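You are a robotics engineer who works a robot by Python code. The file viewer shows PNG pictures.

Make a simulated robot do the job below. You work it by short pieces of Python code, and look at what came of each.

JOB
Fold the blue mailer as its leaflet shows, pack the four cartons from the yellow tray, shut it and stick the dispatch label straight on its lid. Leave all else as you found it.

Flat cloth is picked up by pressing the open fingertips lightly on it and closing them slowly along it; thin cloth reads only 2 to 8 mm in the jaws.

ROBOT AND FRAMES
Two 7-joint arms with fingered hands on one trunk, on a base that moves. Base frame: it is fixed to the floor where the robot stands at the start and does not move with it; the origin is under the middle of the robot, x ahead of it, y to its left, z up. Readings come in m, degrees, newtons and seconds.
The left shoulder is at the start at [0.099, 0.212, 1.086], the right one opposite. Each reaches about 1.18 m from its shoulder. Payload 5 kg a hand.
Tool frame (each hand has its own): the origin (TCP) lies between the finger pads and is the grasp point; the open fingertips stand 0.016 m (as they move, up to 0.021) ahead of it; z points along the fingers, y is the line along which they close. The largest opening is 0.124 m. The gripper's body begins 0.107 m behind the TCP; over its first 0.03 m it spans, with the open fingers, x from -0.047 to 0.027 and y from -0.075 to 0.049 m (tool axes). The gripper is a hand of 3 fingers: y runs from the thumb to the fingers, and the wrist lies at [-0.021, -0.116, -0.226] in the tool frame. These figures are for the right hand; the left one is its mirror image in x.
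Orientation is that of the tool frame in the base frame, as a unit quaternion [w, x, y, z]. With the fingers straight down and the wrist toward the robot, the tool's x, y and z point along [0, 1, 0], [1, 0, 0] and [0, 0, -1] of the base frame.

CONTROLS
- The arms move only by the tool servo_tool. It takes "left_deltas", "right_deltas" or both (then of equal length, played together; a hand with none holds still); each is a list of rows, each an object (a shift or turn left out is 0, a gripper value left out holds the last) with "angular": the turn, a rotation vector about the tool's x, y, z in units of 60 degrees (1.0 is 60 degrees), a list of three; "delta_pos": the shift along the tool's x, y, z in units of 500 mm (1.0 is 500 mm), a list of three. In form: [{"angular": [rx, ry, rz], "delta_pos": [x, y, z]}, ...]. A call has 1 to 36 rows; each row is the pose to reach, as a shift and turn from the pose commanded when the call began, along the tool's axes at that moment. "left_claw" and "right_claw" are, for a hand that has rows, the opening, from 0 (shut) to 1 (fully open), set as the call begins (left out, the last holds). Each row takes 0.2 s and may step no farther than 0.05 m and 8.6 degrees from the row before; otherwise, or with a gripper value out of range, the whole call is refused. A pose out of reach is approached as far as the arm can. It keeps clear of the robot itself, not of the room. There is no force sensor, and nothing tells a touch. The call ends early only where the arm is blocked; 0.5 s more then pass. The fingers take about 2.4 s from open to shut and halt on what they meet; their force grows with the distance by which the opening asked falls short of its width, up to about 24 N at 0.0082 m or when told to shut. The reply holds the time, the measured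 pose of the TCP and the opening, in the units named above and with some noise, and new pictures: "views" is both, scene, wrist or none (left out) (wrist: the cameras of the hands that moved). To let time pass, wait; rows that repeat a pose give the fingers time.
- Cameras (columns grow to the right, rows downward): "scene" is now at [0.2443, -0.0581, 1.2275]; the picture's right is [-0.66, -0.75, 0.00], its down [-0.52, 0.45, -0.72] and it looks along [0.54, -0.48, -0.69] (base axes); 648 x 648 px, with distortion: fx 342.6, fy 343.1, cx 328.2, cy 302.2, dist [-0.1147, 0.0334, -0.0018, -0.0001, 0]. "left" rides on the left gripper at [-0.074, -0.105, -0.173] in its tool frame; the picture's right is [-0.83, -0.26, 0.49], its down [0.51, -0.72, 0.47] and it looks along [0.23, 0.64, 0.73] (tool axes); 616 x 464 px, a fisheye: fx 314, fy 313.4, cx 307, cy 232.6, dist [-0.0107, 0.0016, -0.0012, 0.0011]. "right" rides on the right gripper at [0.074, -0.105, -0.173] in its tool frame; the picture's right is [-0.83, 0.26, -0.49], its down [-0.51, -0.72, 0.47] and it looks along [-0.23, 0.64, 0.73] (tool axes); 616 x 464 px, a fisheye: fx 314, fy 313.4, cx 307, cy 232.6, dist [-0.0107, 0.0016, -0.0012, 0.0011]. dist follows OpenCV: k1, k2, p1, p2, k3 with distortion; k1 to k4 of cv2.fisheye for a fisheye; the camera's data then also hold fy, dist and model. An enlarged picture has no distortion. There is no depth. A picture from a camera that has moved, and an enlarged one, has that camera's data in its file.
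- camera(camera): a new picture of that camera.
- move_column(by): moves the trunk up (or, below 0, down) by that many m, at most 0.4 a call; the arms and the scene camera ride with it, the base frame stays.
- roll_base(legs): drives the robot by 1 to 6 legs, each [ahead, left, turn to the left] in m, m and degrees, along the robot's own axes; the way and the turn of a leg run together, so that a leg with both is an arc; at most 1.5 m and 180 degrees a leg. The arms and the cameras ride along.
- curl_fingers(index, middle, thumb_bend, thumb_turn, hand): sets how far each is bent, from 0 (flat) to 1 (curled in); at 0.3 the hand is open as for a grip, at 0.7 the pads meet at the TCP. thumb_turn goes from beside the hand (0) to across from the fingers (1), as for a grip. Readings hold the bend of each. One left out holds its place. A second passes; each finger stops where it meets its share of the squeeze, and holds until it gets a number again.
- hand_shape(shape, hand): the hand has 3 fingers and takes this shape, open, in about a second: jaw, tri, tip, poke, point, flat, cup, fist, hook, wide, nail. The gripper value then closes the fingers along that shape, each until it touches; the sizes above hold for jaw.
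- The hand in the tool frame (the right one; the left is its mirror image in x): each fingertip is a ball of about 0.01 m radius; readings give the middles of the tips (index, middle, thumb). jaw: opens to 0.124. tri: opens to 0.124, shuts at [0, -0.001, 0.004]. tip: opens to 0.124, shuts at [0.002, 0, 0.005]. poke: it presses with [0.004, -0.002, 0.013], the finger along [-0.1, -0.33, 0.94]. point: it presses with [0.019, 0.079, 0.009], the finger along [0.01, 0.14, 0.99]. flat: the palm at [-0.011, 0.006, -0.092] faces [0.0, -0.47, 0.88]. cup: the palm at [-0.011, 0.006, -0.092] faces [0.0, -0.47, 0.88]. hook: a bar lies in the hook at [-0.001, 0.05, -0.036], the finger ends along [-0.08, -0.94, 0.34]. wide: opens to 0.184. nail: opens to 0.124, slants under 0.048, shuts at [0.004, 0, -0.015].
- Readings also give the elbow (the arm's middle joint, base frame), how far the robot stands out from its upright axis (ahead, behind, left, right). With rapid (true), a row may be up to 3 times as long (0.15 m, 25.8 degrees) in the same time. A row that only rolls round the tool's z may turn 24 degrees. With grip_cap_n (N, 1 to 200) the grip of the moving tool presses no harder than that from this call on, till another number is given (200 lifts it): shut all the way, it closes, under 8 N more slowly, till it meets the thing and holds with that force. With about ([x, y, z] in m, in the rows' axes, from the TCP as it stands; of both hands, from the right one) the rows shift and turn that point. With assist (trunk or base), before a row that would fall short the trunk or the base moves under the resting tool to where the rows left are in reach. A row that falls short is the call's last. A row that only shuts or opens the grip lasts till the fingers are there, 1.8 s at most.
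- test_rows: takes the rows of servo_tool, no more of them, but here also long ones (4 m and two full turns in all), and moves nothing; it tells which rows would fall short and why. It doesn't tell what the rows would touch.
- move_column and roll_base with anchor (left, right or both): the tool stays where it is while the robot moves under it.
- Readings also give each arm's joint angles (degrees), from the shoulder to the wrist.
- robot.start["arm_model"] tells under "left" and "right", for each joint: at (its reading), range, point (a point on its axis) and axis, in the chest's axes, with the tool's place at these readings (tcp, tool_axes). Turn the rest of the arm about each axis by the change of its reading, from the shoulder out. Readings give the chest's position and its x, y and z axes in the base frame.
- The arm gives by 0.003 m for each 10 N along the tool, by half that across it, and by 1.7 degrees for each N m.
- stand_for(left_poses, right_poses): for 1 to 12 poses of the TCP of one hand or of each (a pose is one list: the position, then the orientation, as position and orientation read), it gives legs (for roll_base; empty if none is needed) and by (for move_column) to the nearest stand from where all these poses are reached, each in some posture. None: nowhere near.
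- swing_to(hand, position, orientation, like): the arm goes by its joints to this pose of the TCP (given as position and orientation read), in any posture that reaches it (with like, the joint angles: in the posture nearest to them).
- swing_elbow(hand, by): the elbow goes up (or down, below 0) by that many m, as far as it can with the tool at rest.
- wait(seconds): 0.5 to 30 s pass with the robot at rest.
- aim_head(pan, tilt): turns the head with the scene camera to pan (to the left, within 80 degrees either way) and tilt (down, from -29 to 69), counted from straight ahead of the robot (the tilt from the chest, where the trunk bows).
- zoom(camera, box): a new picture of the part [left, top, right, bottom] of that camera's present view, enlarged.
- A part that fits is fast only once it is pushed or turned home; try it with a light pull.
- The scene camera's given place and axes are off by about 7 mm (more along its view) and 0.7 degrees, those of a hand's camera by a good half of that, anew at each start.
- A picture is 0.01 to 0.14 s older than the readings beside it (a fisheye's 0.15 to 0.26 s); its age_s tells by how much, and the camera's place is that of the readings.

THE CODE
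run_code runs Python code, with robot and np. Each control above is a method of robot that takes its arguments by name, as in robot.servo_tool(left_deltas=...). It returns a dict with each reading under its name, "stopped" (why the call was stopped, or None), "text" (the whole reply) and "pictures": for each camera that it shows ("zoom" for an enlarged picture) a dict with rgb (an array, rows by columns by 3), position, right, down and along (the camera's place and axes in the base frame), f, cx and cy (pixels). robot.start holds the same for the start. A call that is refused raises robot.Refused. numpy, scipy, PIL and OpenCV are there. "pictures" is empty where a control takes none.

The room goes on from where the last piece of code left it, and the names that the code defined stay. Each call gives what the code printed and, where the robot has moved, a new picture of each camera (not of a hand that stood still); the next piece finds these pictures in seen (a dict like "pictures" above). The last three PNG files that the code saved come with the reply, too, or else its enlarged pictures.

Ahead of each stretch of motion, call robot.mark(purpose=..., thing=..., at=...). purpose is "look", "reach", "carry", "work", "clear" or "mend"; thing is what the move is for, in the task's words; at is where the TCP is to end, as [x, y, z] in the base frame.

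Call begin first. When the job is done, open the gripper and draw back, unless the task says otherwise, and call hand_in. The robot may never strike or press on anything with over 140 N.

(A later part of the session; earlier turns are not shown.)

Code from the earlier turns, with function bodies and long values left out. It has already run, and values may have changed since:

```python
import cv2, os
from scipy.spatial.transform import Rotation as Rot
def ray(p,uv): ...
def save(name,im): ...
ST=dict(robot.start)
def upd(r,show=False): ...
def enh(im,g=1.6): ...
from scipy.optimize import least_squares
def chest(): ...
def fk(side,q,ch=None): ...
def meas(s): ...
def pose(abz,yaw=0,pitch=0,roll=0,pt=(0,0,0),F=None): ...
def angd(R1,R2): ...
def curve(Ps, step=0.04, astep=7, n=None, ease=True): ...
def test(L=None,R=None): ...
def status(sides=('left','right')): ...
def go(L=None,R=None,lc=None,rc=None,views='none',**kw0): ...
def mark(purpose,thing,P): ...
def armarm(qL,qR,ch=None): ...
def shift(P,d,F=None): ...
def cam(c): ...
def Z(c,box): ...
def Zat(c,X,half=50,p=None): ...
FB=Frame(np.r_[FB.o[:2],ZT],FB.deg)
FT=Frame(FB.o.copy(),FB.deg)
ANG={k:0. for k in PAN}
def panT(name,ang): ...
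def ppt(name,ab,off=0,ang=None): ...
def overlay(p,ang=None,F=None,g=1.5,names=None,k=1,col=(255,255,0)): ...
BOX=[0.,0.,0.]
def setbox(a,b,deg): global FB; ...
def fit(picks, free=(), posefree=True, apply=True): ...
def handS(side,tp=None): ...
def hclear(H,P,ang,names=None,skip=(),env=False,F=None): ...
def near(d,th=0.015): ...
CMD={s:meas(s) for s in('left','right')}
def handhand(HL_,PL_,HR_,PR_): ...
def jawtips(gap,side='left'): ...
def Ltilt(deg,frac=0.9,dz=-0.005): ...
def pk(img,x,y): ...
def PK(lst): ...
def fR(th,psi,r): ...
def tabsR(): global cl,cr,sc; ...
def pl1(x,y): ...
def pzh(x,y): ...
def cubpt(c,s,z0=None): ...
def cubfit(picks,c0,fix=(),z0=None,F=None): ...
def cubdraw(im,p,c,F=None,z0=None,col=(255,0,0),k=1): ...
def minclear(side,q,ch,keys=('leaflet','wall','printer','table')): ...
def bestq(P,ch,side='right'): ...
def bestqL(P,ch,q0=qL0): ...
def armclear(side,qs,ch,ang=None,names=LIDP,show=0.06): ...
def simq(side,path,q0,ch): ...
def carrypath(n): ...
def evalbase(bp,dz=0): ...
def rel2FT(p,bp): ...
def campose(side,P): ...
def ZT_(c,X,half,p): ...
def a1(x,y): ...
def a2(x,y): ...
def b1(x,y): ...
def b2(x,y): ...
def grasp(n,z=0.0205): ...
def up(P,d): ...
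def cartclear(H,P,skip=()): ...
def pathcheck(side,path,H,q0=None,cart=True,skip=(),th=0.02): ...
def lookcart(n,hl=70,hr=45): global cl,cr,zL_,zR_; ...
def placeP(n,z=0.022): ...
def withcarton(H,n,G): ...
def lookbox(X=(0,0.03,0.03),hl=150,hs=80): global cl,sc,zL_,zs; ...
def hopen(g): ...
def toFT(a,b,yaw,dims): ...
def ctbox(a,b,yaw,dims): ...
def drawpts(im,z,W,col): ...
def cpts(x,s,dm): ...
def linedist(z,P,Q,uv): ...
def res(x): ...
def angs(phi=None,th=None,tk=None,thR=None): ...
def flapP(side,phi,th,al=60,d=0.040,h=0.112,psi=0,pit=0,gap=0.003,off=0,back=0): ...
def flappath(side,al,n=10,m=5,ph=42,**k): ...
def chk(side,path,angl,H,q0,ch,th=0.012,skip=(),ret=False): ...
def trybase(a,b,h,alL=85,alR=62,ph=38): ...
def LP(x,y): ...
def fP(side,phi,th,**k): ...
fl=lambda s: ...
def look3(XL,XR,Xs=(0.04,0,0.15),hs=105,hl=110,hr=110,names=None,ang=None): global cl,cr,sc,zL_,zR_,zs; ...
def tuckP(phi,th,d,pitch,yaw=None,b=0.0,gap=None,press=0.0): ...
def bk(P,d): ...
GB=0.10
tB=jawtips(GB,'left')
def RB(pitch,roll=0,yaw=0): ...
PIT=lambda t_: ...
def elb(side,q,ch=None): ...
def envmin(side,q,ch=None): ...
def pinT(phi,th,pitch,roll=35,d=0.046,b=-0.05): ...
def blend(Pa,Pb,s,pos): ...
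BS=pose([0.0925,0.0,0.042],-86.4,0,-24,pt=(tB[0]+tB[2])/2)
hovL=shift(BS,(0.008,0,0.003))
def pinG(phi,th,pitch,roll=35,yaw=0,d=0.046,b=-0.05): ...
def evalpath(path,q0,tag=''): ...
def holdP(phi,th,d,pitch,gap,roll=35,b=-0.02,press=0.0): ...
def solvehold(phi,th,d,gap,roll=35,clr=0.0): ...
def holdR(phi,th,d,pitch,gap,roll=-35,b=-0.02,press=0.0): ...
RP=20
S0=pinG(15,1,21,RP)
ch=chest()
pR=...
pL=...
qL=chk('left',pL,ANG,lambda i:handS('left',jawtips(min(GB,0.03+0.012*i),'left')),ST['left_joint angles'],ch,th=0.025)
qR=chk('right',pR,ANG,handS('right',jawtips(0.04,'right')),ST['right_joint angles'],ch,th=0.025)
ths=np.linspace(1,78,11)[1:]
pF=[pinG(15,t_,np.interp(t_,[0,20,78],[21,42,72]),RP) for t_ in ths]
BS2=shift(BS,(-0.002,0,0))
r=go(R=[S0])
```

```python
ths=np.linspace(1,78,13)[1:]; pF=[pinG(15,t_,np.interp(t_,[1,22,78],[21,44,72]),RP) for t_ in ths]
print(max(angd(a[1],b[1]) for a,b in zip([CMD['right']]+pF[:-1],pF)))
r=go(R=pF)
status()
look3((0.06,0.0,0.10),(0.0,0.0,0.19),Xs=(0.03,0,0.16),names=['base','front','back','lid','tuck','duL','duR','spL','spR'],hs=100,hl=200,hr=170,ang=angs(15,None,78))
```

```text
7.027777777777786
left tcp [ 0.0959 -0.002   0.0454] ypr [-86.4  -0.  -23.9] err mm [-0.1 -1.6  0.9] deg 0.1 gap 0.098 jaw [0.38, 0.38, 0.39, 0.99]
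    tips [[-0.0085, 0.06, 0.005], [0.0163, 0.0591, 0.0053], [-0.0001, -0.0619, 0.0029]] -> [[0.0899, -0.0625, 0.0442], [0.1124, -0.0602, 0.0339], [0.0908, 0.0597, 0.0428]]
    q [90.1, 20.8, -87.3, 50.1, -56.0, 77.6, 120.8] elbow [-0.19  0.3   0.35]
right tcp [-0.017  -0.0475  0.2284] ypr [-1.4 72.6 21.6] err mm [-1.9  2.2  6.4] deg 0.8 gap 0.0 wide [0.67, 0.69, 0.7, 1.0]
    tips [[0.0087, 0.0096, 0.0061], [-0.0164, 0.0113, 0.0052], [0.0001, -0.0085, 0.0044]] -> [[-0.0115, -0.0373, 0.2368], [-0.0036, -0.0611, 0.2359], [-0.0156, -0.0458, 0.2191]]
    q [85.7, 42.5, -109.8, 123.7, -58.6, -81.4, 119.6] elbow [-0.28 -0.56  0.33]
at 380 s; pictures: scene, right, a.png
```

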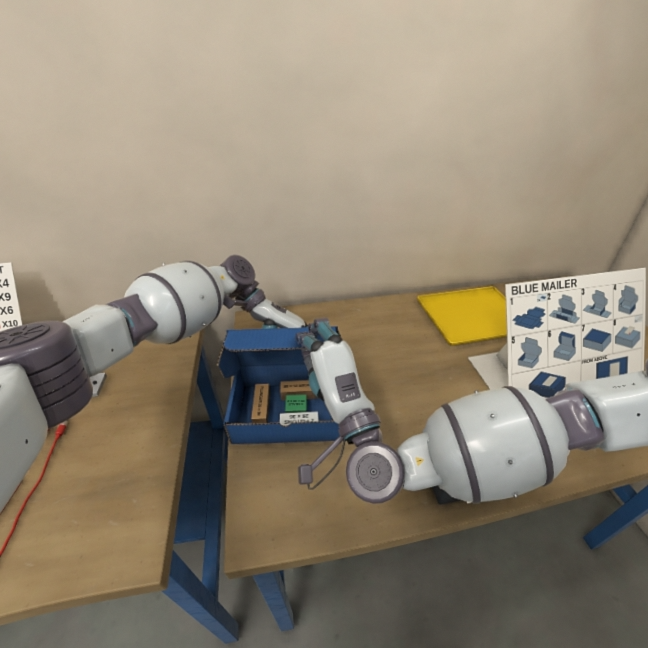

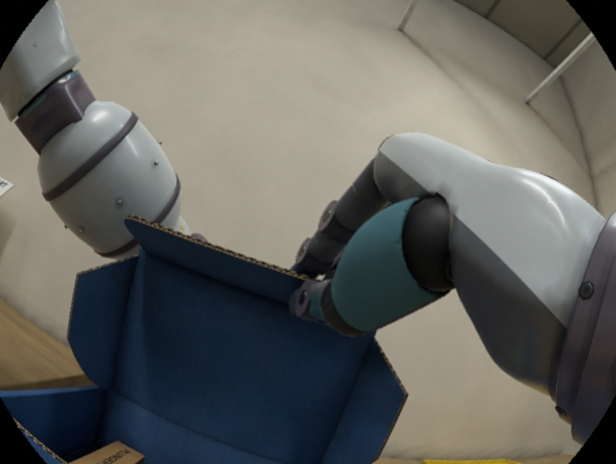

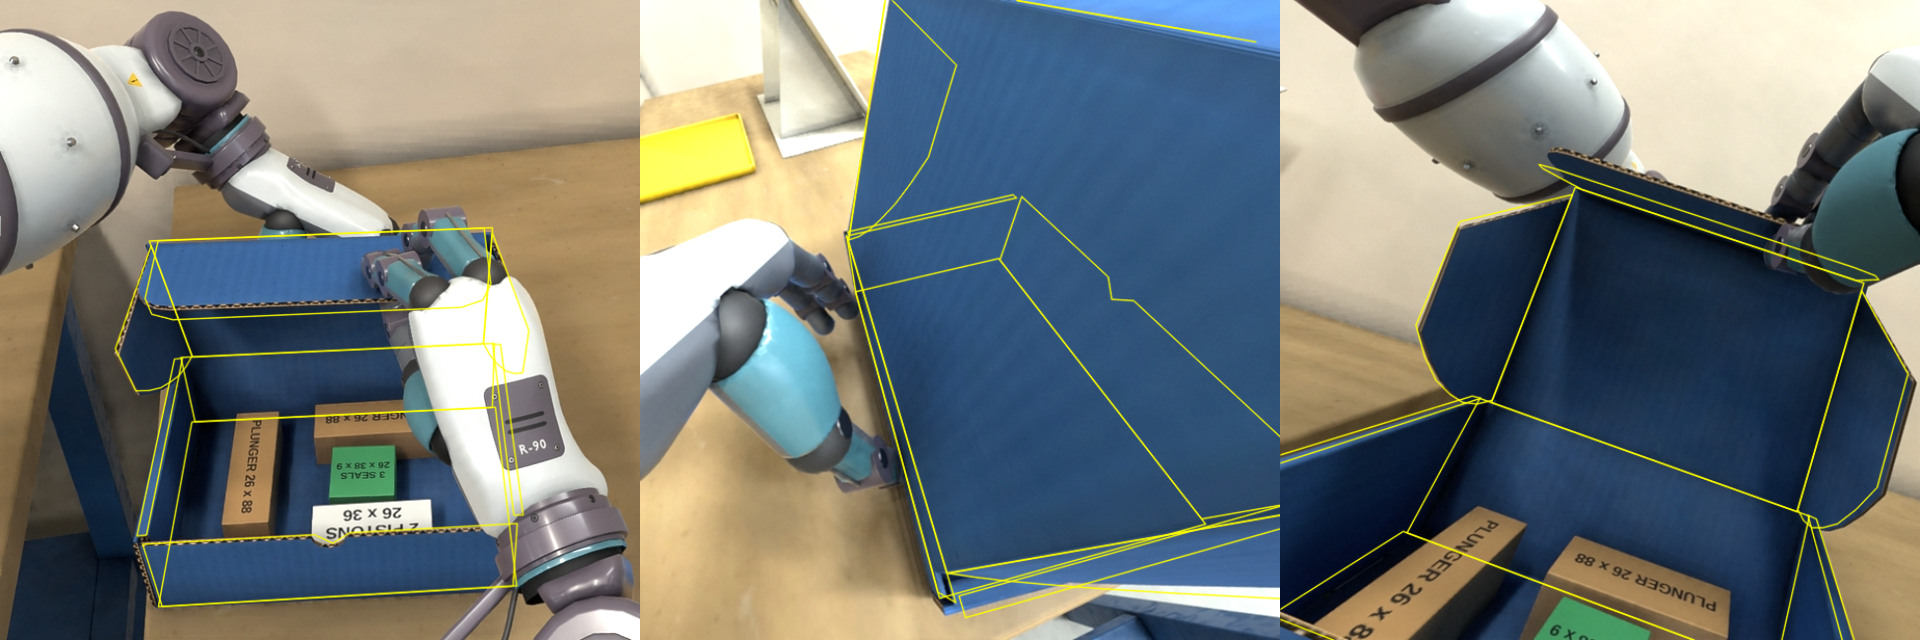

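```python
pE=[pinG(15,86,75,RP),pinG(15,93,77,RP)]
GH=0.052; RH=30
for k in[(15,55,0.05),(15,62,0.048),(22,66,0.047),(30,72,0.045),(45,88,0.041),(55,100,0.038),(62,106,0.036),(70,105,0.035)]: print(k,solvehold(*k,GH,RH))
H0=holdP(15,55,0.05,-30,GH,RH); hovH=shift(H0,(0.004,0,0.022))
Pe=pE[-1]
pR=curve([Pe,shift(bk(Pe,0.035),(0,0,0.012)),blend(Pe,hovH,0.3,[-0.062,-0.05,0.285]),blend(Pe,hovH,0.7,[-0.015,-0.04,0.30]),hovH],step=0.04,astep=8)
Hh=handS('right',jawtips(GH,'right'))
for tk in(48,56,64):
    qR=chk('right',pE+pR,angs(15,None,tk),Hh,ST['right_joint angles'],ch,th=-1)
    print([ (lambda d:round(min(d['tuck'][0],d['lid'][0])*1000))(hclear(Hh,P,angs(15,None,tk),names=['tuck','lid'])) for P in pR])
evalpath(pE+pR,ST['right_joint angles']); armarm([ST['left_joint angles']],qR,ch); print(min(handhand(handS('left',tB),BS2,Hh,P) for P in pR))
```

```text
(15, 55, 0.05) (-30.0, [0.011, 0.02])
(15, 62, 0.048) (-27.0, [0.013, 0.023])
(22, 66, 0.047) (-19.0, [0.016, 0.025])
(30, 72, 0.045) (-9.5, [0.019, 0.028])
(45, 88, 0.041) (7.0, [0.029, 0.039])
(55, 100, 0.038) (16.0, [0.038, 0.048])
(62, 106, 0.036) (21.5, [0.043, 0.053])
(70, 105, 0.035) (28.5, [0.044, 0.053])
right 19 rows ik 0.0 q0 [  85.   42. -111.  121.  -62.  -82.  120.] qend [108.  38. -91.  98.  93. -63.  78.] |q6| 60.0 84.0 |q5| 93.0 |q7| 121.0 dq 13.0 
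     {}
[-7, 3, 14, 25, 34, 38, 38, 37, 38, 40, 38, 36, 34, 28, 21, 12, 10]
right 19 rows ik 0.0 q0 [  85.   42. -111.  121.  -62.  -82.  120.] qend [108.  38. -91.  98.  93. -63.  78.] |q6| 60.0 84.0 |q5| 93.0 |q7| 121.0 dq 13.0 
     {}
[1, 12, 23, 32, 37, 44, 47, 47, 46, 44, 42, 43, 41, 32, 22, 12, 10]
right 19 rows ik 0.0 q0 [  85.   42. -111.  121.  -62.  -82.  120.] qend [108.  38. -91.  98.  93. -63.  78.] |q6| 60.0 84.0 |q5| 93.0 |q7| 121.0 dq 13.0 
     {}
[11, 21, 26, 28, 36, 44, 49, 50, 50, 49, 49, 51, 44, 34, 22, 12, 10]
 ik 0.0 qend [108.  38. -91.  98.  93. -63.  78.] q6 -84.0 -60.0 q4max 140.0 q7 78.0 121.0 elbow z 0.32 (0.044, 'printer', 'arm0.13') 1
arm-arm (np.float64(0.134), 'heel', 'back', 18)
(0.075, 'palm', 'mid2')
at 380 s; pictures: none, as the robot has not moved
```

```python
pE=[pinG(15,86,73.5,RP),pinG(15,93,74.5,RP)]; Pe=pE[-1]
r=go(R=pE)
cr=cam('right'); zR_=Zat('right',(0.0,0,0.19),170,cr); save('b.png',overlay(zR_,ang=angs(15,None,85),g=1.7,names=['lid','tuck']))
pR=curve([Pe,shift(bk(Pe,0.035),(0,0,0.014)),blend(Pe,hovH,0.3,[-0.062,-0.05,0.285]),blend(Pe,hovH,0.7,[-0.015,-0.04,0.30]),hovH],step=0.04,astep=8)
mark('reach','lid and tuck flap of the blue mailer',hovH)
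r=go(R=[shift(Pe,(0,0,0.006))]*2,rc=GH/0.184,grip_cap_n=200)
print(ST['right_finger_gap'])
r=go(R=pR); status()
look3((0.04,0.0,0.16),(0.0,0.0,0.19),Xs=(0.03,0,0.16),names=['base','front','back','lid','tuck','duL','duR','spL','spR'],hs=100,hl=220,hr=190,ang=angs(15,None,56))
```

```text
0.0
left tcp [ 0.097  -0.0007  0.0456] ypr [-86.4  -0.  -24. ] err mm [ 1.  -0.3  1.1] deg 0.0 gap 0.1017 jaw [0.38, 0.38, 0.37, 0.99]
    tips [[-0.0085, 0.06, 0.005], [0.0163, 0.0591, 0.0053], [0.0009, -0.0612, 0.0041]] -> [[0.091, -0.0612, 0.0445], [0.1134, -0.0589, 0.0341], [0.0923, 0.0603, 0.0415]]
    q [90.2, 20.9, -87.3, 50.3, -56.0, 77.5, 121.0] elbow [-0.19  0.3   0.35]
right tcp [ 0.03   -0.0212  0.2595] ypr [ -0.1 -30.3  30.1] err mm [-0.1  0.8  1.2] deg 0.3 gap 0.0532 wide [0.53, 0.53, 0.53, 1.0]
    tips [[0.0073, 0.0357, 0.0043], [-0.0165, 0.0363, 0.005], [-0.0001, -0.0364, 0.0045]] -> [[0.0608, -0.0127, 0.2415], [0.055, -0.033, 0.2303], [-0.0034, -0.019, 0.2744]]
    q [107.4, 37.6, -90.4, 98.4, 92.5, -63.9, 78.0] elbow [-0.22 -0.53  0.48]
at 386 s; pictures: scene, right, left, b.png, a.png
```

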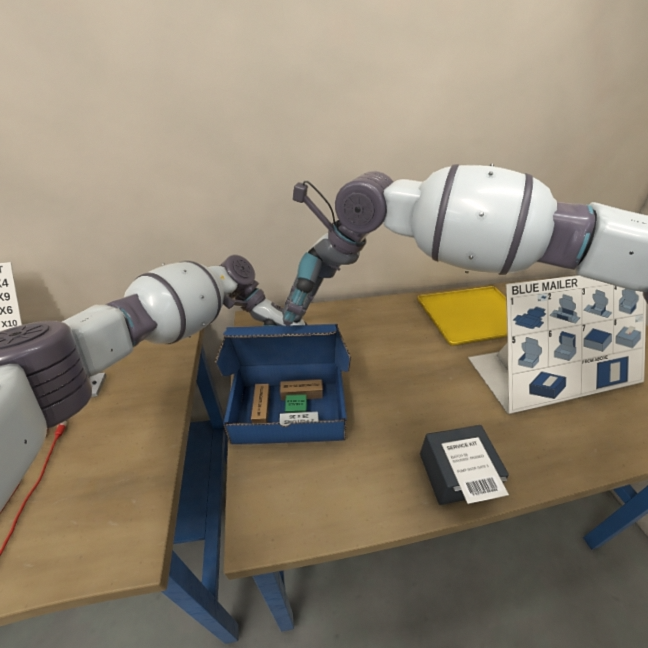

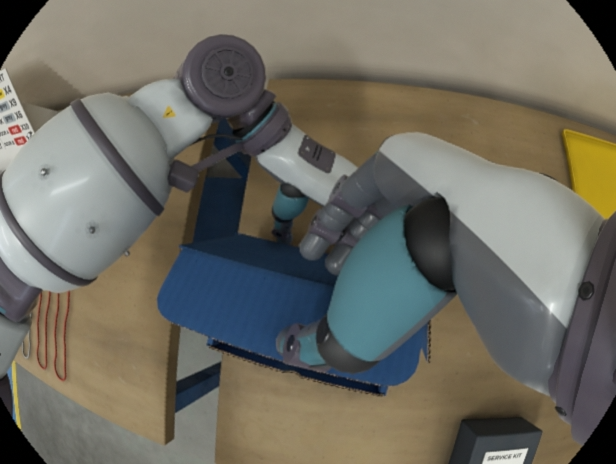

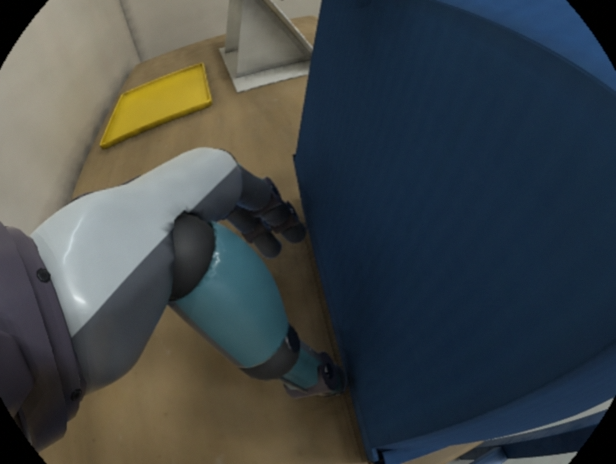

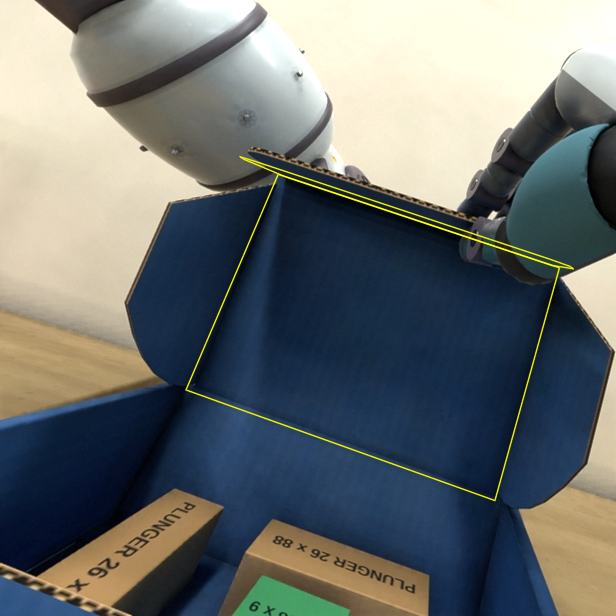

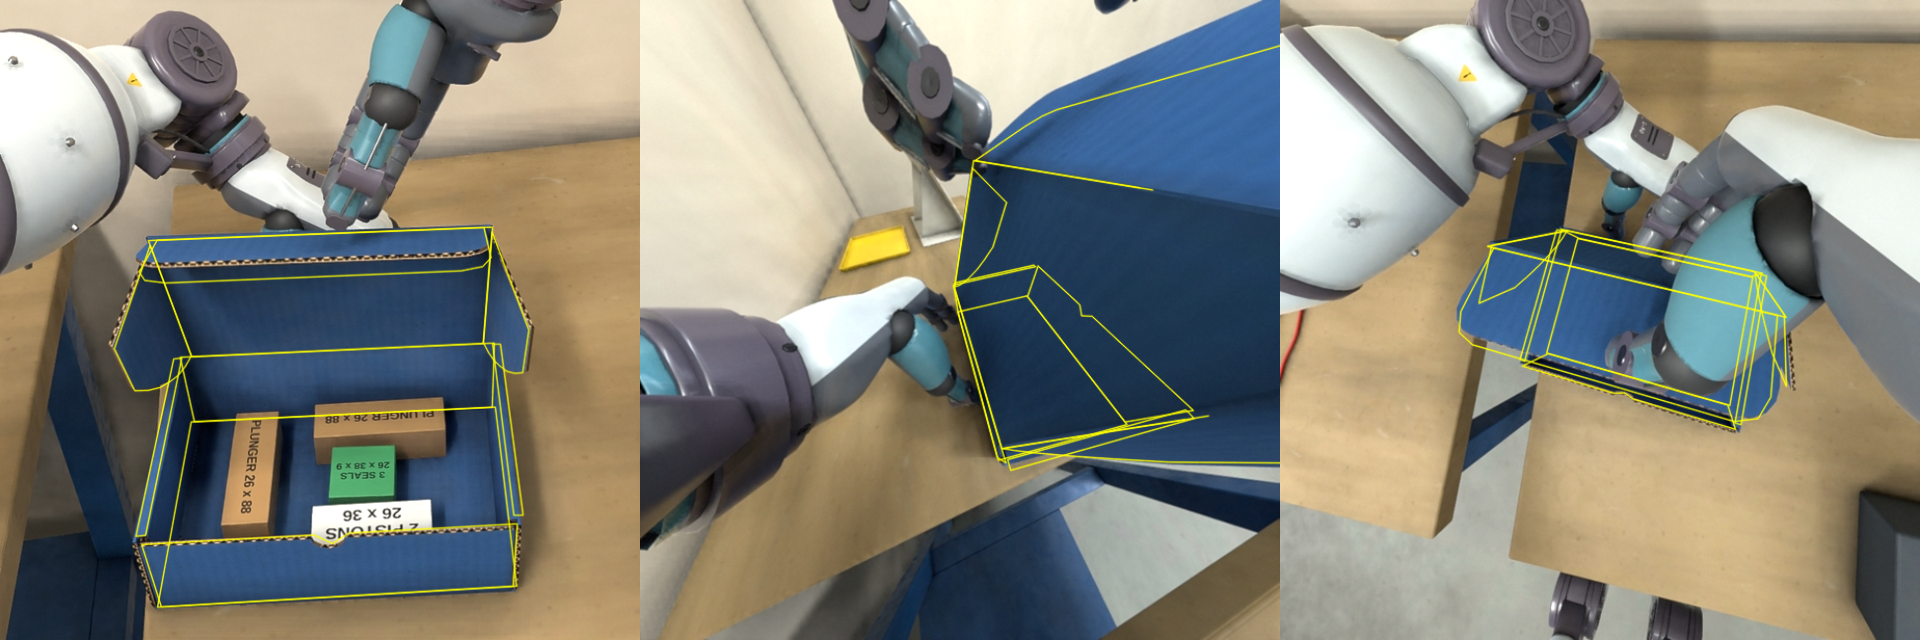

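```python
ANG.update(lid=14.5,tuck=46.0,duL=69.0,duR=69.0)
def HP(phi,th,d,press=0.0,clr=0.0):
    p,_=solvehold(phi,th,d,GH,RH,clr); return holdP(phi,th,d,p,GH,RH,press=press)
KH=[(15,58,0.048),(21,66,0.046),(30,74,0.044),(42,87,0.041),(54,101,0.038)]
pC=curve([CMD['right']]+[HP(*k,clr=-0.001) for k in KH],step=0.016,astep=4.5)
print(len(pC)); q=evalpath(pC,ST['right_joint angles']); armarm([ST['left_joint angles']],q,ch)
mark('work','lid and tuck flap of the blue mailer',pC[-1])
r=go(R=pC+[pC[-1]]); status()
NM=['base','front','back','lid','tuck','duL','duR','spL','spR']
look3((0.0,0.08,0.10),(-0.07,0.02,0.10),Xs=(-0.03,0,0.1),names=NM,hs=85,hl=150,hr=130,ang=angs(54,89,101))
```

```text
14
 ik 0.0001 qend [ 90.  46. -97. 127.  12. -57. 113.] q6 -63.0 -53.0 q4max 127.0 q7 78.0 113.0 elbow z 0.37 (0.166, 'printer', 'arm0.17') 13
arm-arm (np.float64(0.114), 'back', 'back', 2)
left tcp [ 0.0978 -0.002   0.0441] ypr [-86.4  -0.  -24. ] err mm [ 1.8 -1.6 -0.4] deg 0.0 gap 0.101 jaw [0.38, 0.38, 0.37, 0.98]
    tips [[-0.0085, 0.06, 0.005], [0.0163, 0.0591, 0.0053], [0.0, -0.0614, 0.0039]] -> [[0.0918, -0.0625, 0.043], [0.1143, -0.0602, 0.0326], [0.0924, 0.0592, 0.0406]]
    q [90.0, 20.8, -87.3, 50.1, -56.0, 77.6, 120.8] elbow [-0.19  0.3   0.35]
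right tcp [-0.0362 -0.0216  0.1524] ypr [-0.2 15.2 30.2] err mm [4.2 0.4 5.8] deg 1.2 gap 0.056 wide [0.5, 0.51, 0.55, 1.0]
    tips [[0.0095, 0.0407, 0.0042], [-0.0161, 0.0397, 0.0051], [0.0009, -0.031, 0.0017]] -> [[0.0028, -0.0115, 0.1642], [0.0053, -0.0331, 0.1507], [-0.0659, -0.0199, 0.1433]]
    q [89.5, 46.3, -95.9, 126.8, 11.0, -57.0, 112.2] elbow [-0.28 -0.58  0.37]
at 390 s; pictures: scene, right, a.png
```

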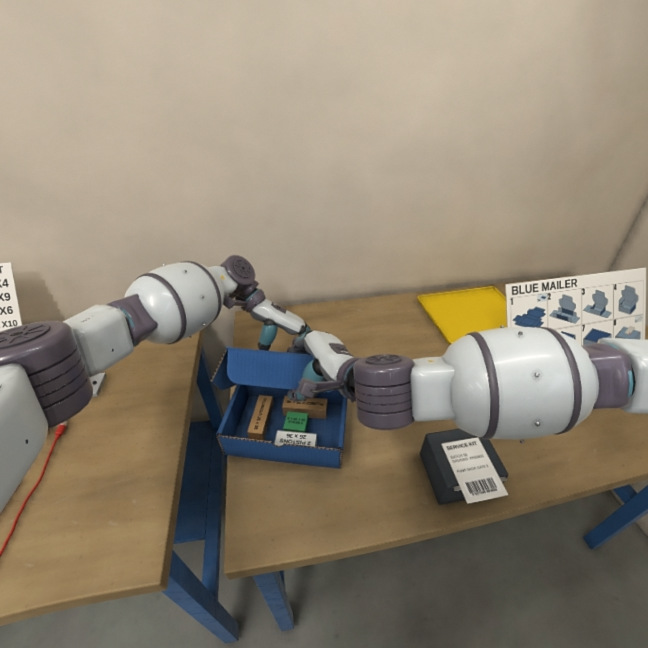

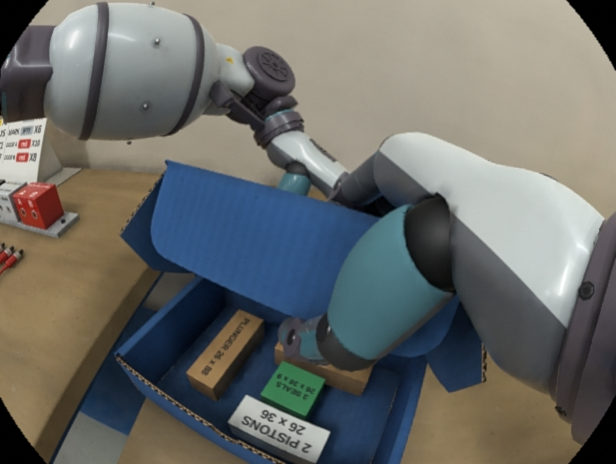

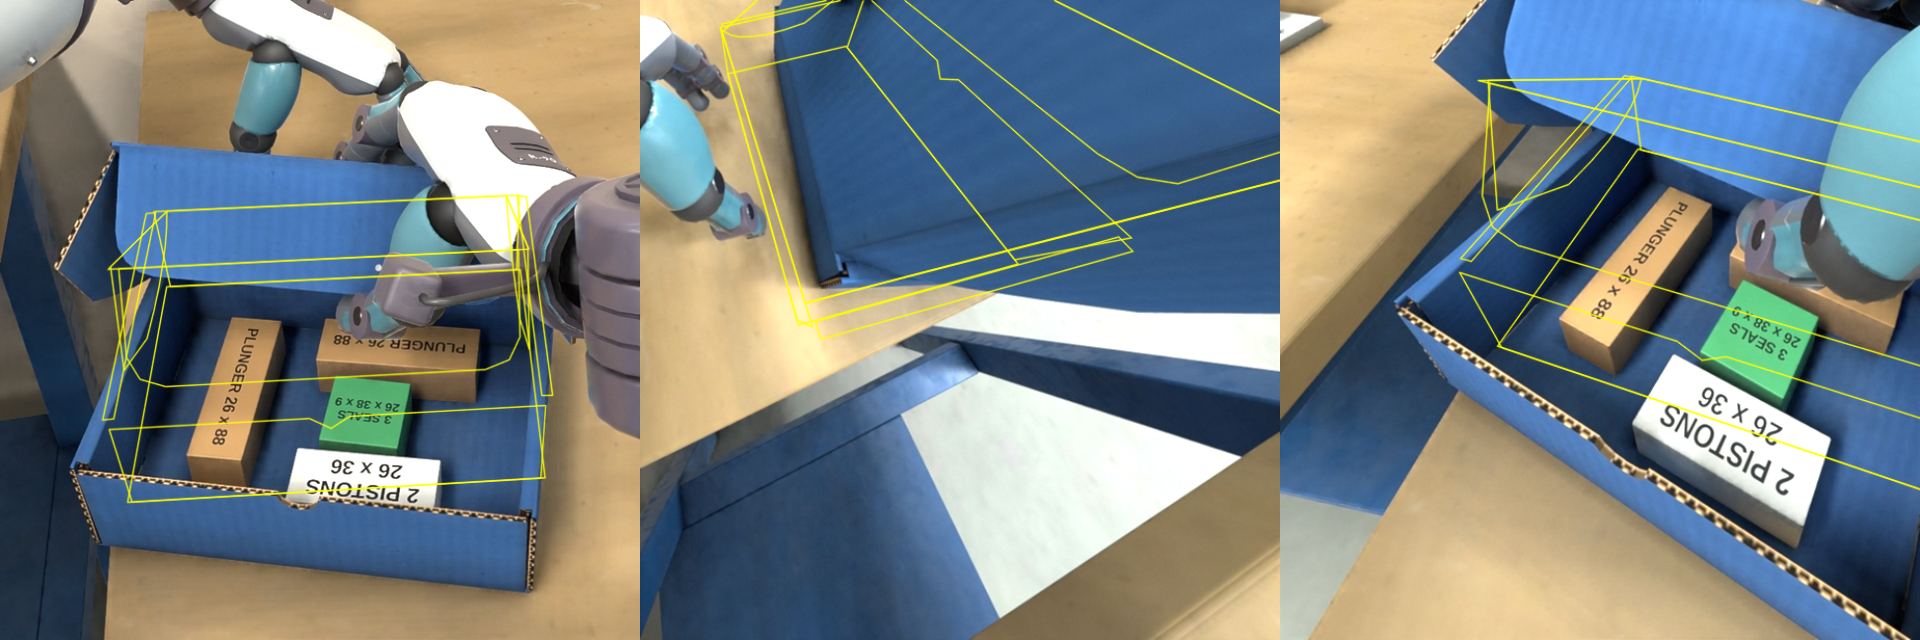

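```python
sc=cam('scene'); cl=cam('left'); cr=cam('right')
zs=Zat('scene',(-0.03,0.0,0.11),92,sc); zL_=Z('left',[200,20,600,420]); zR_=Z('right',[100,70,490,460])
save('a.png',np.hstack([cv2.resize(enh(z['rgb'],g),(640,640)) for z,g in((zs,1.5),(zL_,1.8),(zR_,1.7))]))
save('b.png',np.hstack([enh(cl['rgb'],1.6),enh(cr['rgb'],1.6)]))
```

```text
at 390 s; pictures: a.png, b.png
```

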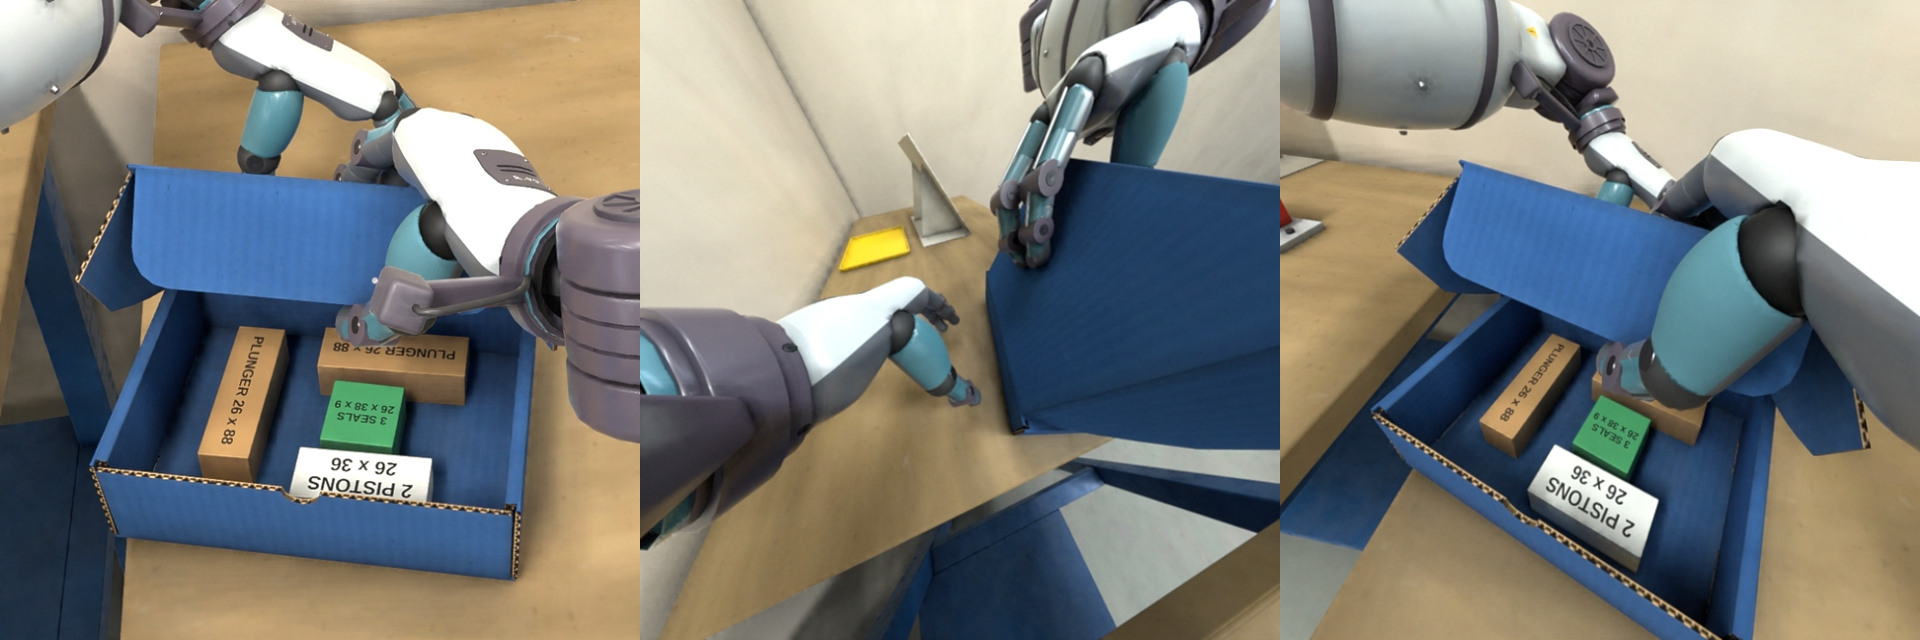

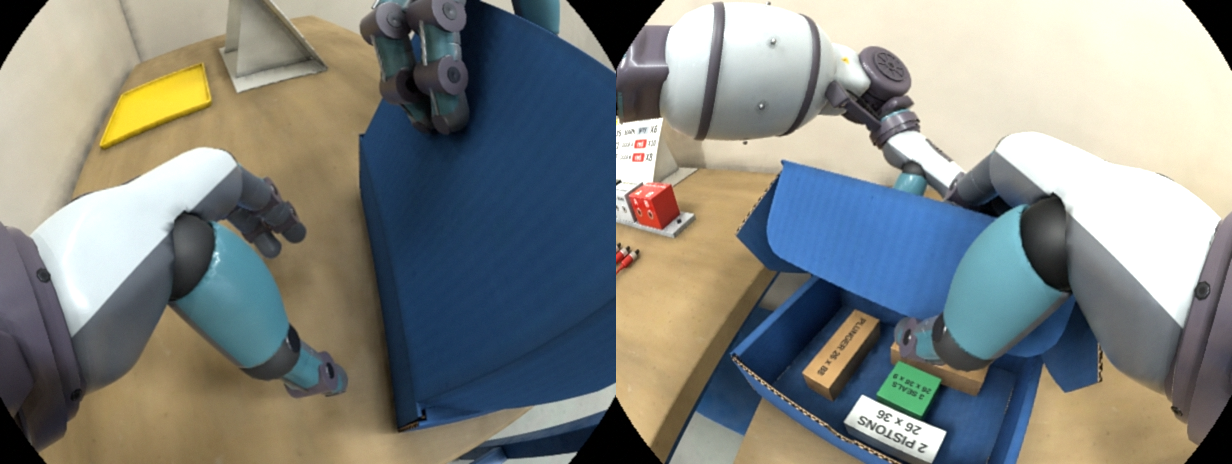

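```python
picks=PK([('lid',(0.307,0.1095),0,131,168),('duL',(0.2765,0.172),0,78,279),('duL',(0.2185,0.172),0,109,310),('duR',(0.2185,-0.172),0,551,350),
 ('front',(-0.1525,0.118),0,96,468),('front',(-0.1525,-0.118),0,513,511),('front',(-0.079,-0.118),0,513,578),('front',(-0.079,0.118),0,116,534),('front',(-0.142,0),0,303,501),
 ('tuck',(0.375,0.085),0,165,288),
 ('lid',(0.307,0.1095),0,1462,163),('duL',(0.2765,0.172),0,1399,249),('duL',(0.2185,0.172),0,1447,290),('duR',(0.2765,-0.172),0,1866,447),('duR',(0.2185,-0.172),0,1816,454),('front',(-0.1525,0.118),0,1377,412),('front',(-0.142,0),0,1521,519),('tuck',(0.375,0.085),0,1461,276),
 ('back',(0.1525,0.118),0,1024,427),('back',(0.1525,-0.118),0,989,273),('back',(0.079,0.118),0,1013,433)])
def fit6(picks,free):
    def unp(x):
        ang=dict(ANG); ang.update(dict(zip(free,x[6:]))); R=FT.R@Rot.from_euler('ZYX',x[3:6],degrees=True).as_matrix(); return ang,R,FT.w(x[:3])
    def rs(x):
        ang,R,o=unp(x); r=[]
        for p,n,ab,off,uv in picks:
            X=R@ppt(n,ab,off,ang)+o; v=ray(p,uv)[0]; d=X-p['position']; r+=list((d-v*(d@v))*1000)
        return np.array(r)
    s=least_squares(rs,np.r_[BOX[0],BOX[1],0,BOX[2],0,0,[ANG[k] for k in free]],x_scale=[.01,.01,.01,1,1,1]+[1]*len(free))
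    print('pose',s.x[:6].round(4),{k:round(float(v),1) for k,v in zip(free,s.x[6:])},'res',np.linalg.norm(s.fun.reshape(-1,3),axis=1).round(1)); return s
s=fit6(picks,('lid','tuck','duL','duR'))
s=fit(picks,free=('lid','tuck','duL','duR'),apply=False)
```

```text
pose [ -0.0684   0.1483  -0.003  -17.053    0.6903  -0.2282] {'lid': 22.4, 'tuck': 123.5, 'duL': 66.9, 'duR': 64.5} res [2.3 1.6 1.4 2.9 0.9 1.2 2.7 2.7 1.4 0.9 1.6 1.  1.8 1.5 2.  2.6 0.9 1.7 1.8 2.6 2.1]
pose [ -0.068    0.148  -16.9713] {'lid': 22.7, 'tuck': 124.7, 'duL': 68.2, 'duR': 65.6} res mm [2.7 1.2 2.1 2.5 1.7 0.6 2.5 3.  2.  1.5 2.9 2.3 2.  1.  1.9 3.1 0.9 1.2 3.5 3.9 2.4]
at 390 s; pictures: none, as the robot has not moved
```

```python
BOXold=list(BOX)
setbox(-0.0682,0.1482,-17.0); ANG.update(lid=22.6,tuck=124.0,duL=67.0,duR=65.0)
status()
Pm=meas('right'); tp=np.array(ST['right_fingertips']); Wt=FB.l(tp@Pm[1].T+Pm[0])
for nm,i in(('tuck',2),('lid',0),('lid',1)):
    R,tt=panT(nm,ANG); print(nm,((Wt[i]-tt)@R-[0.307,0,0]).round(4))
print(near(hclear(handS('right'),Pm,ANG),0.02))
for phi,tk in((22.6,124),(20,110),(18,95),(16,80)): print(phi,tk,ppt('tuck',[(0.307,0),(0.375,0)],-0.0015,angs(phi,None,tk)).round(3).tolist())
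print(FB.l(fk('left',ST['left_joint angles'])[2][1]),FB.l(fk('right',ST['right_joint angles'])[2][1]))
print('printer',FB.l(FT.w([-0.178,-0.108,0])).round(3),FB.l(FT.w([-0.325,-0.108,0])).round(3))
```

```text
left tcp [0.1405 0.0239 0.0441] ypr [-76.  -0. -24.] err mm [ 2.1 -1.2 -0.4] deg 0.0 gap 0.101 jaw [0.38, 0.38, 0.37, 0.98]
    tips [[-0.0085, 0.06, 0.005], [0.0163, 0.0591, 0.0053], [0.0, -0.0614, 0.0039]] -> [[0.1455, -0.0367, 0.043], [0.1672, -0.0304, 0.0326], [0.1241, 0.0831, 0.0406]]
    q [90.0, 20.8, -87.3, 50.1, -56.0, 77.6, 120.8] elbow [-0.2   0.27  0.35]
right tcp [ 0.0122 -0.0197  0.1524] ypr [10.2 15.2 30.2] err mm [4.1 1.1 5.8] deg 1.2 gap 0.056 wide [0.5, 0.51, 0.55, 1.0]
    tips [[0.0095, 0.0407, 0.0042], [-0.0161, 0.0397, 0.0051], [0.0009, -0.031, 0.0017]] -> [[0.0487, -0.0026, 0.1642], [0.0551, -0.0235, 0.1507], [-0.0173, -0.0233, 0.1433]]
    q [89.5, 46.3, -95.9, 126.8, 11.0, -57.0, 112.2] elbow [-0.13 -0.61  0.37]
tuck [ 0.0799 -0.0233  0.0111]
lid [-0.0611 -0.0026 -0.0088]
lid [-0.076  -0.0235 -0.0094]
{'lid': (-0.0022, 'idxT'), 'tuck': (-0.0066, 'thb2'), 'duR': (0.0106, 'palm')}
22.6 124 [[0.015, 0.0, 0.217], [-0.022, 0.0, 0.16]]
20 110 [[0.022, 0.0, 0.22], [-0.03, 0.0, 0.176]]
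18 95 [[0.027, 0.0, 0.223], [-0.035, 0.0, 0.195]]
16 80 [[0.033, 0.0, 0.224], [-0.035, 0.0, 0.216]]
[-0.6037  0.0495  0.4801] [-0.5211 -0.3658  0.48  ]
printer [-0.03  -0.277  0.   ] [-0.171 -0.32   0.   ]
at 390 s; pictures: none, as the robot has not moved
```

```python
GS=0.06; ch=chest()
def sideP(side,phi,th,pitch,d=0.03,h=0.118,roll=0,press=0.0,gap=None):
    nm='duL' if side=='left' else 'duR'; sg=1 if side=='left' else -1
    p=ppt(nm,(0.1525+h,sg*(0.1095+d)),-(0.0125-press),angs(phi,th))
    return pose(p,-90*sg,pitch,roll*sg,pt=jawtips(gap or GS,side)[2])
A0=angs(15,60,80)
preL=sideP('left',15,60,50,press=-0.012); preR=sideP('right',15,60,50,press=-0.012)
print(FB.l(preL[0]),FB.l(preR[0]))
C=CMD['right']; U1=shift(C,(-0.008,-0.012,0.045)); U2=shift(C,(-0.014,-0.04,0.118))
pR=curve([C,U1,U2,blend(U2,preR,0.55,[0.01,-0.125,0.285]),preR],step=0.035,astep=7.5)
pL=curve([CMD['left'],blend(CMD['left'],preL,0.2,[0.155,0.07,0.11]),blend(CMD['left'],preL,0.55,[0.125,0.15,0.21]),blend(CMD['left'],preL,0.85,[0.06,0.15,0.245]),preL],step=0.04,astep=7,n=len(pR))
Hw=handS('right',jawtips(0.1,'right'))
for an in(angs(20,65,108),angs(17,62,90),A0):
    print([ (lambda d:round(min(v[0] for v in d.values())*1000))(hclear(Hw if i<6 else handS('right',jawtips(0.08 if i<9 else GS,'right')),P,an,names=['tuck','lid','duR'])) for i,P in enumerate(pR)])
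qL=chk('left',pL,A0,handS('left',jawtips(0.075,'left')),ST['left_joint angles'],ch,th=0.025)
qR=evalpath(pR,ST['right_joint angles']); armarm(qL,qR,ch); print(armclear('left',qL,ch,show=0.04),armclear('right',qR,ch,show=0.04))
KS=[(15,60,50),(15,80,50),(15,100,50),(25,100,47),(35,100,43),(45,100,38),(55,100,32),(64,100,27)]
for s,q0 in(('left',qL[-1]),('right',qR[-1])):
    pa=[sideP(s,*k) for k in KS]; H=handS(s,jawtips(GS,s))
    for k,P in zip(KS,pa):
        if s=='left': print(k,near(hclear(H,P,angs(k[0],min(k[1],94),80),skip=('thbT',)),0.02))
    q=chk(s,curve(pa),A0,H,q0,ch,th=-1); print(min(envmin(s,x) for x in q))
print(handhand(handS('left',jawtips(GS,'left')),sideP('left',*KS[-1]),handS('right',jawtips(GS,'right')),sideP('right',*KS[-1])))
```

```text
[0.0323 0.1224 0.2187] [ 0.0323 -0.1224  0.2187]
[10, 15, 23, 39, 51, 60, 55, 54, 55, 51, 48, 41, 32, 24, 20, 16]
[4, 8, 14, 32, 42, 41, 41, 42, 47, 49, 49, 42, 31, 20, 16, 14]
[0, 3, 10, 24, 31, 30, 28, 33, 39, 43, 44, 40, 29, 18, 12, 12]
left 16 rows ik 0.0 q0 [ 90.  22. -86.  50. -55.  78. 119.] qend [ 73.  48. -60.  78. -25.  77.  89.] |q6| 77.0 85.0 |q5| 55.0 |q7| 119.0 dq 5.0 
     {'lid': (0.0191, 'idxT', 15), 'tuck': (0.0179, 'idxT', 15), 'duL': (0.0154, 'thbT', 15)}
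 ik 0.0 qend [ 90.  61. -94. 106.   5.  34.  66.] q6 -60.0 34.0 q4max 136.0 q7 66.0 111.0 elbow z 0.38 (0.115, 'leaflet', 'arm0.00') 15
arm-arm (np.float64(0.166), 'back', 'back', 0)
{} {'lid': (-0.003, 'back', 0), 'tuck': (-0.003, 'back', 0), 'duR': (0.013, 'back', 0)}
(15, 60, 50) {'lid': (0.0108, 'midT'), 'tuck': (0.0108, 'midT'), 'duL': (0.0078, 'thb2')}
(15, 80, 50) {'lid': (0.0077, 'midT'), 'tuck': (0.0077, 'midT'), 'duL': (0.0084, 'thb2')}
(15, 100, 50) {'lid': (0.0072, 'midT'), 'tuck': (0.0069, 'midT'), 'duL': (0.0049, 'thb2')}
(25, 100, 47) {'lid': (0.0011, 'midT'), 'tuck': (0.0011, 'midT'), 'duL': (0.0045, 'thb2')}
(35, 100, 43) {'lid': (0.0017, 'midT'), 'tuck': (-0.0002, 'idxT'), 'duL': (0.004, 'thb2')}
(45, 100, 38) {'lid': (-0.0071, 'idxT'), 'tuck': (-0.0083, 'idxT'), 'duL': (0.0033, 'thb2')}
(55, 100, 32) {'lid': (-0.0094, 'idxT'), 'tuck': (-0.0063, 'idx2'), 'duL': (0.0024, 'thb2')}
(64, 100, 27) {'lid': (-0.0082, 'idxT'), 'tuck': (0.0003, 'idx2'), 'outL': (0.0165, 'thb2'), 'spL': (0.0164, 'thb2'), 'inL': (0.0166, 'thb2'), 'duL': (0.0016, 'thb2')}
left 5 rows ik 0.0 q0 [ 71.  50. -60.  84. -26.  72.  89.] qend [ 74.  55. -70.  97. -46.  62.  97.] |q6| 62.0 72.0 |q5| 46.0 |q7| 97.0 dq 6.0 
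     {}
(0.175, 'table', 'back')
right 5 rows ik 0.0 q0 [ 89.  59. -94. 109.   5.  29.  65.] qend [ 110.   53. -122.  116.  -10.   12.   82.] |q6| 12.0 29.0 |q5| 10.0 |q7| 82.0 dq 8.0 
     {}
(0.122, 'printer', 'flange')
(0.051, 'mid2', 'mid2')
at 390 s; pictures: none, as the robot has not moved
```

```python
YS=66
def sideP(side,phi,th,pitch,d=0.03,h=0.118,press=0.0,gap=None,yaw=None):
    nm='duL' if side=='left' else 'duR'; sg=1 if side=='left' else -1
    p=ppt(nm,(0.1525+h,sg*(0.1095+d)),-(0.0125-press),angs(phi,th))
    return pose(p,-(yaw or YS)*sg,pitch,0,pt=jawtips(gap or GS,side)[2])
def solveS(phi,th,c):
    H=handS('left',jawtips(GS,'left'))
    for p in np.arange(70,0,-1.0):
        d=hclear(H,sideP('left',phi,th,p),angs(phi,93,82),names=['lid','tuck'],skip=('thbT','thb2'))
        if min(v[0] for v in d.values())<c: return p+1,min(d.items(),key=lambda kv:kv[1][0])
for phi in(15,25,35,45,55,64): print(phi,solveS(phi,100,0.004),solveS(phi,100,0.0))
```

```text
15 (np.float64(47.0), ('tuck', (0.0029, 'idxT'))) (np.float64(44.0), ('tuck', (-0.0002, 'idxT')))
25 (np.float64(51.0), ('lid', (0.0034, 'idxT'))) (np.float64(46.0), ('lid', (-0.0008, 'idxT')))
35 (np.float64(48.0), ('lid', (0.0039, 'idxT'))) (np.float64(36.0), ('lid', (-0.0001, 'idxT')))
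45 (np.float64(36.0), ('lid', (0.0036, 'idxT'))) (np.float64(30.0), ('lid', (-0.0003, 'idxT')))
55 (np.float64(33.0), ('lid', (0.0035, 'idxT'))) (np.float64(28.0), ('lid', (-0.0008, 'idxT')))
64 (np.float64(33.0), ('lid', (0.0039, 'idxT'))) (np.float64(28.0), ('lid', (-0.0011, 'idxT')))
at 390 s; pictures: none, as the robot has not moved
```

```python
preL=sideP('left',15,60,50,press=-0.012); preR=sideP('right',15,60,50,press=-0.012)
C=CMD['right']; U1=shift(C,(-0.008,-0.012,0.045)); U2=shift(C,(-0.014,-0.04,0.118))
pR=curve([C,U1,U2,blend(U2,preR,0.55,[0.015,-0.125,0.285]),preR],step=0.035,astep=7.5)
pL=curve([CMD['left'],blend(CMD['left'],preL,0.2,[0.155,0.07,0.11]),blend(CMD['left'],preL,0.55,[0.13,0.16,0.21]),blend(CMD['left'],preL,0.85,[0.07,0.16,0.245]),preL],step=0.04,astep=7,n=len(pR))
for an in(angs(17,62,90),A0):
    print([ (lambda d:round(min(v[0] for v in d.values())*1000))(hclear(Hw if i<6 else handS('right',jawtips(0.08 if i<9 else GS,'right')),P,an,names=['tuck','lid','duR'])) for i,P in enumerate(pR)])
qL=chk('left',pL,A0,handS('left',jawtips(0.07,'left')),ST['left_joint angles'],ch,th=0.025)
qR=evalpath(pR,ST['right_joint angles']); armarm(qL,qR,ch); print(np.abs(np.diff(qR,axis=0)).max())
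KS=[(15,60,50),(15,80,50),(15,100,50),(25,100,50),(35,100,42),(45,100,32),(55,100,29),(64,100,29)]
PS={}
for s,q0 in(('left',qL[-1]),('right',qR[-1])):
    PS[s]=curve([sideP(s,*k) for k in KS],step=0.015,astep=5); H=handS(s,jawtips(GS,s))
    q=chk(s,PS[s],A0,H,q0,ch,th=-1); print(min(envmin(s,x) for x in q))
print(q.round(0))
print(handhand(handS('left',jawtips(GS,'left')),sideP('left',*KS[-1]),handS('right',jawtips(GS,'right')),sideP('right',*KS[-1])))
r=test(L=pL+PS['left'],R=pR+PS['right'])
```

```text
[4, 8, 16, 35, 41, 40, 41, 45, 47, 40, 25, 16, 15]
[0, 3, 12, 27, 30, 29, 31, 37, 42, 38, 24, 12, 12]
left 13 rows ik 0.0 q0 [ 90.  23. -86.  51. -55.  77. 120.] qend [ 64.  58. -55.  95. -24.  47.  90.] |q6| 47.0 77.0 |q5| 55.0 |q7| 120.0 dq 6.0 
     {'lid': (0.0177, 'idxT', 12), 'tuck': (0.0177, 'idxT', 12), 'duL': (0.0134, 'thbT', 12)}
 ik 0.0002 qend [ 59.  63. -60. 120. -33.   3.  98.] q6 -60.0 3.0 q4max 136.0 q7 94.0 111.0 elbow z 0.31 (0.133, 'printer', 'arm0.00') 12
arm-arm (np.float64(0.166), 'back', 'back', 0)
11.79477942955991
left 11 rows ik 0.0002 q0 [ 62.  58. -55.  98. -25.  44.  90.] qend [ 72.  63. -73. 107. -48.  35. 109.] |q6| 35.0 44.0 |q5| 48.0 |q7| 111.0 dq 6.0 
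     {}
(0.175, 'table', 'back')
right 11 rows ik 0.0002 q0 [ 61.  62. -64. 121. -34.  -0.  99.] qend [ 102.   57. -116.  126.  -11.  -17.   88.] |q6| 0.0 17.0 |q5| 34.0 |q7| 99.0 dq 16.0 
     {}
(0.119, 'printer', 'arm0.00')
[[  61.   62.  -64.  121.  -34.   -0.   99.]
 [  63.   62.  -66.  122.  -34.   -2.   99.]
 [  61.   62.  -66.  123.  -34.   -3.   98.]
 [  63.   62.  -69.  124.  -34.   -4.   98.]
 [  78.   63.  -85.  125.  -29.   -8.   97.]
 [  90.   62.  -99.  126.  -21.  -12.   93.]
 [ 100.   60. -110.  126.  -14.  -14.   90.]
 [ 105.   58. -115.  126.  -10.  -16.   88.]
 [ 106.   57. -117.  126.   -9.  -17.   88.]
 [ 104.   57. -117.  126.  -10.  -17.   88.]
 [ 102.   57. -116.  126.  -11.  -17.   88.]]
(0.076, 'idx2', 'idx2')
every row is in reach
left fingertips at the last pose, as now bent (base frame): [[0.838, -0.166, 0.995], [0.863, -0.167, 0.994], [0.856, -0.061, 0.937]]
right fingertips at the last pose, as now bent (base frame): [[0.793, -0.231, 0.986], [0.808, -0.251, 0.985], [0.747, -0.276, 0.954]]
at 390 s; pictures: scene
```

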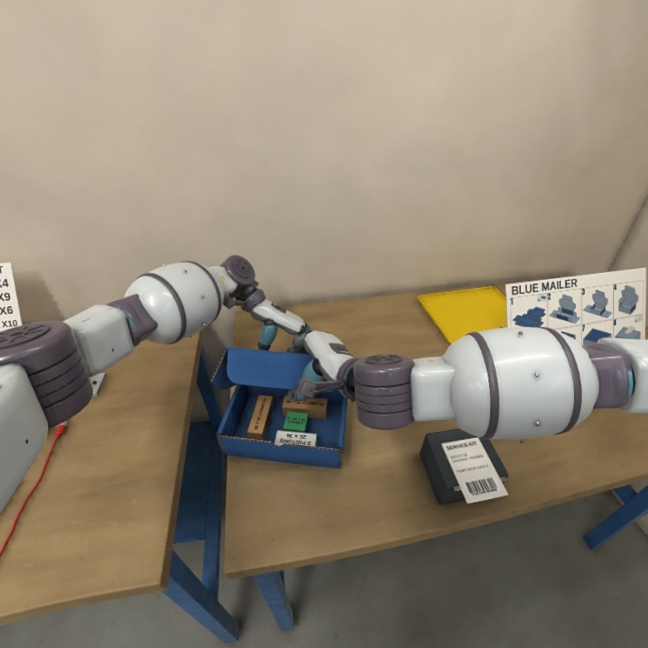

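```python
GSR=0.094
def solveS2(side,gap,phi,th,c):
    H=handS(side,jawtips(gap,side))
    for p in np.arange(60,0,-1.0):
        d=hclear(H,sideP(side,phi,th,p,gap=gap),angs(phi,93,82),names=['lid','tuck'],skip=('thbT','thb2'))
        if min(v[0] for v in d.values())<c: return p+1
for phi in(15,25,35,45,55,64): print(phi,solveS2('right',GSR,phi,100,0.006),solveS2('right',GSR,phi,100,0.0))
```

```text
15 29.0 11.0
25 19.0 10.0
35 20.0 12.0
45 23.0 15.0
55 24.0 15.0
64 24.0 16.0
at 390 s; pictures: none, as the robot has not moved
```

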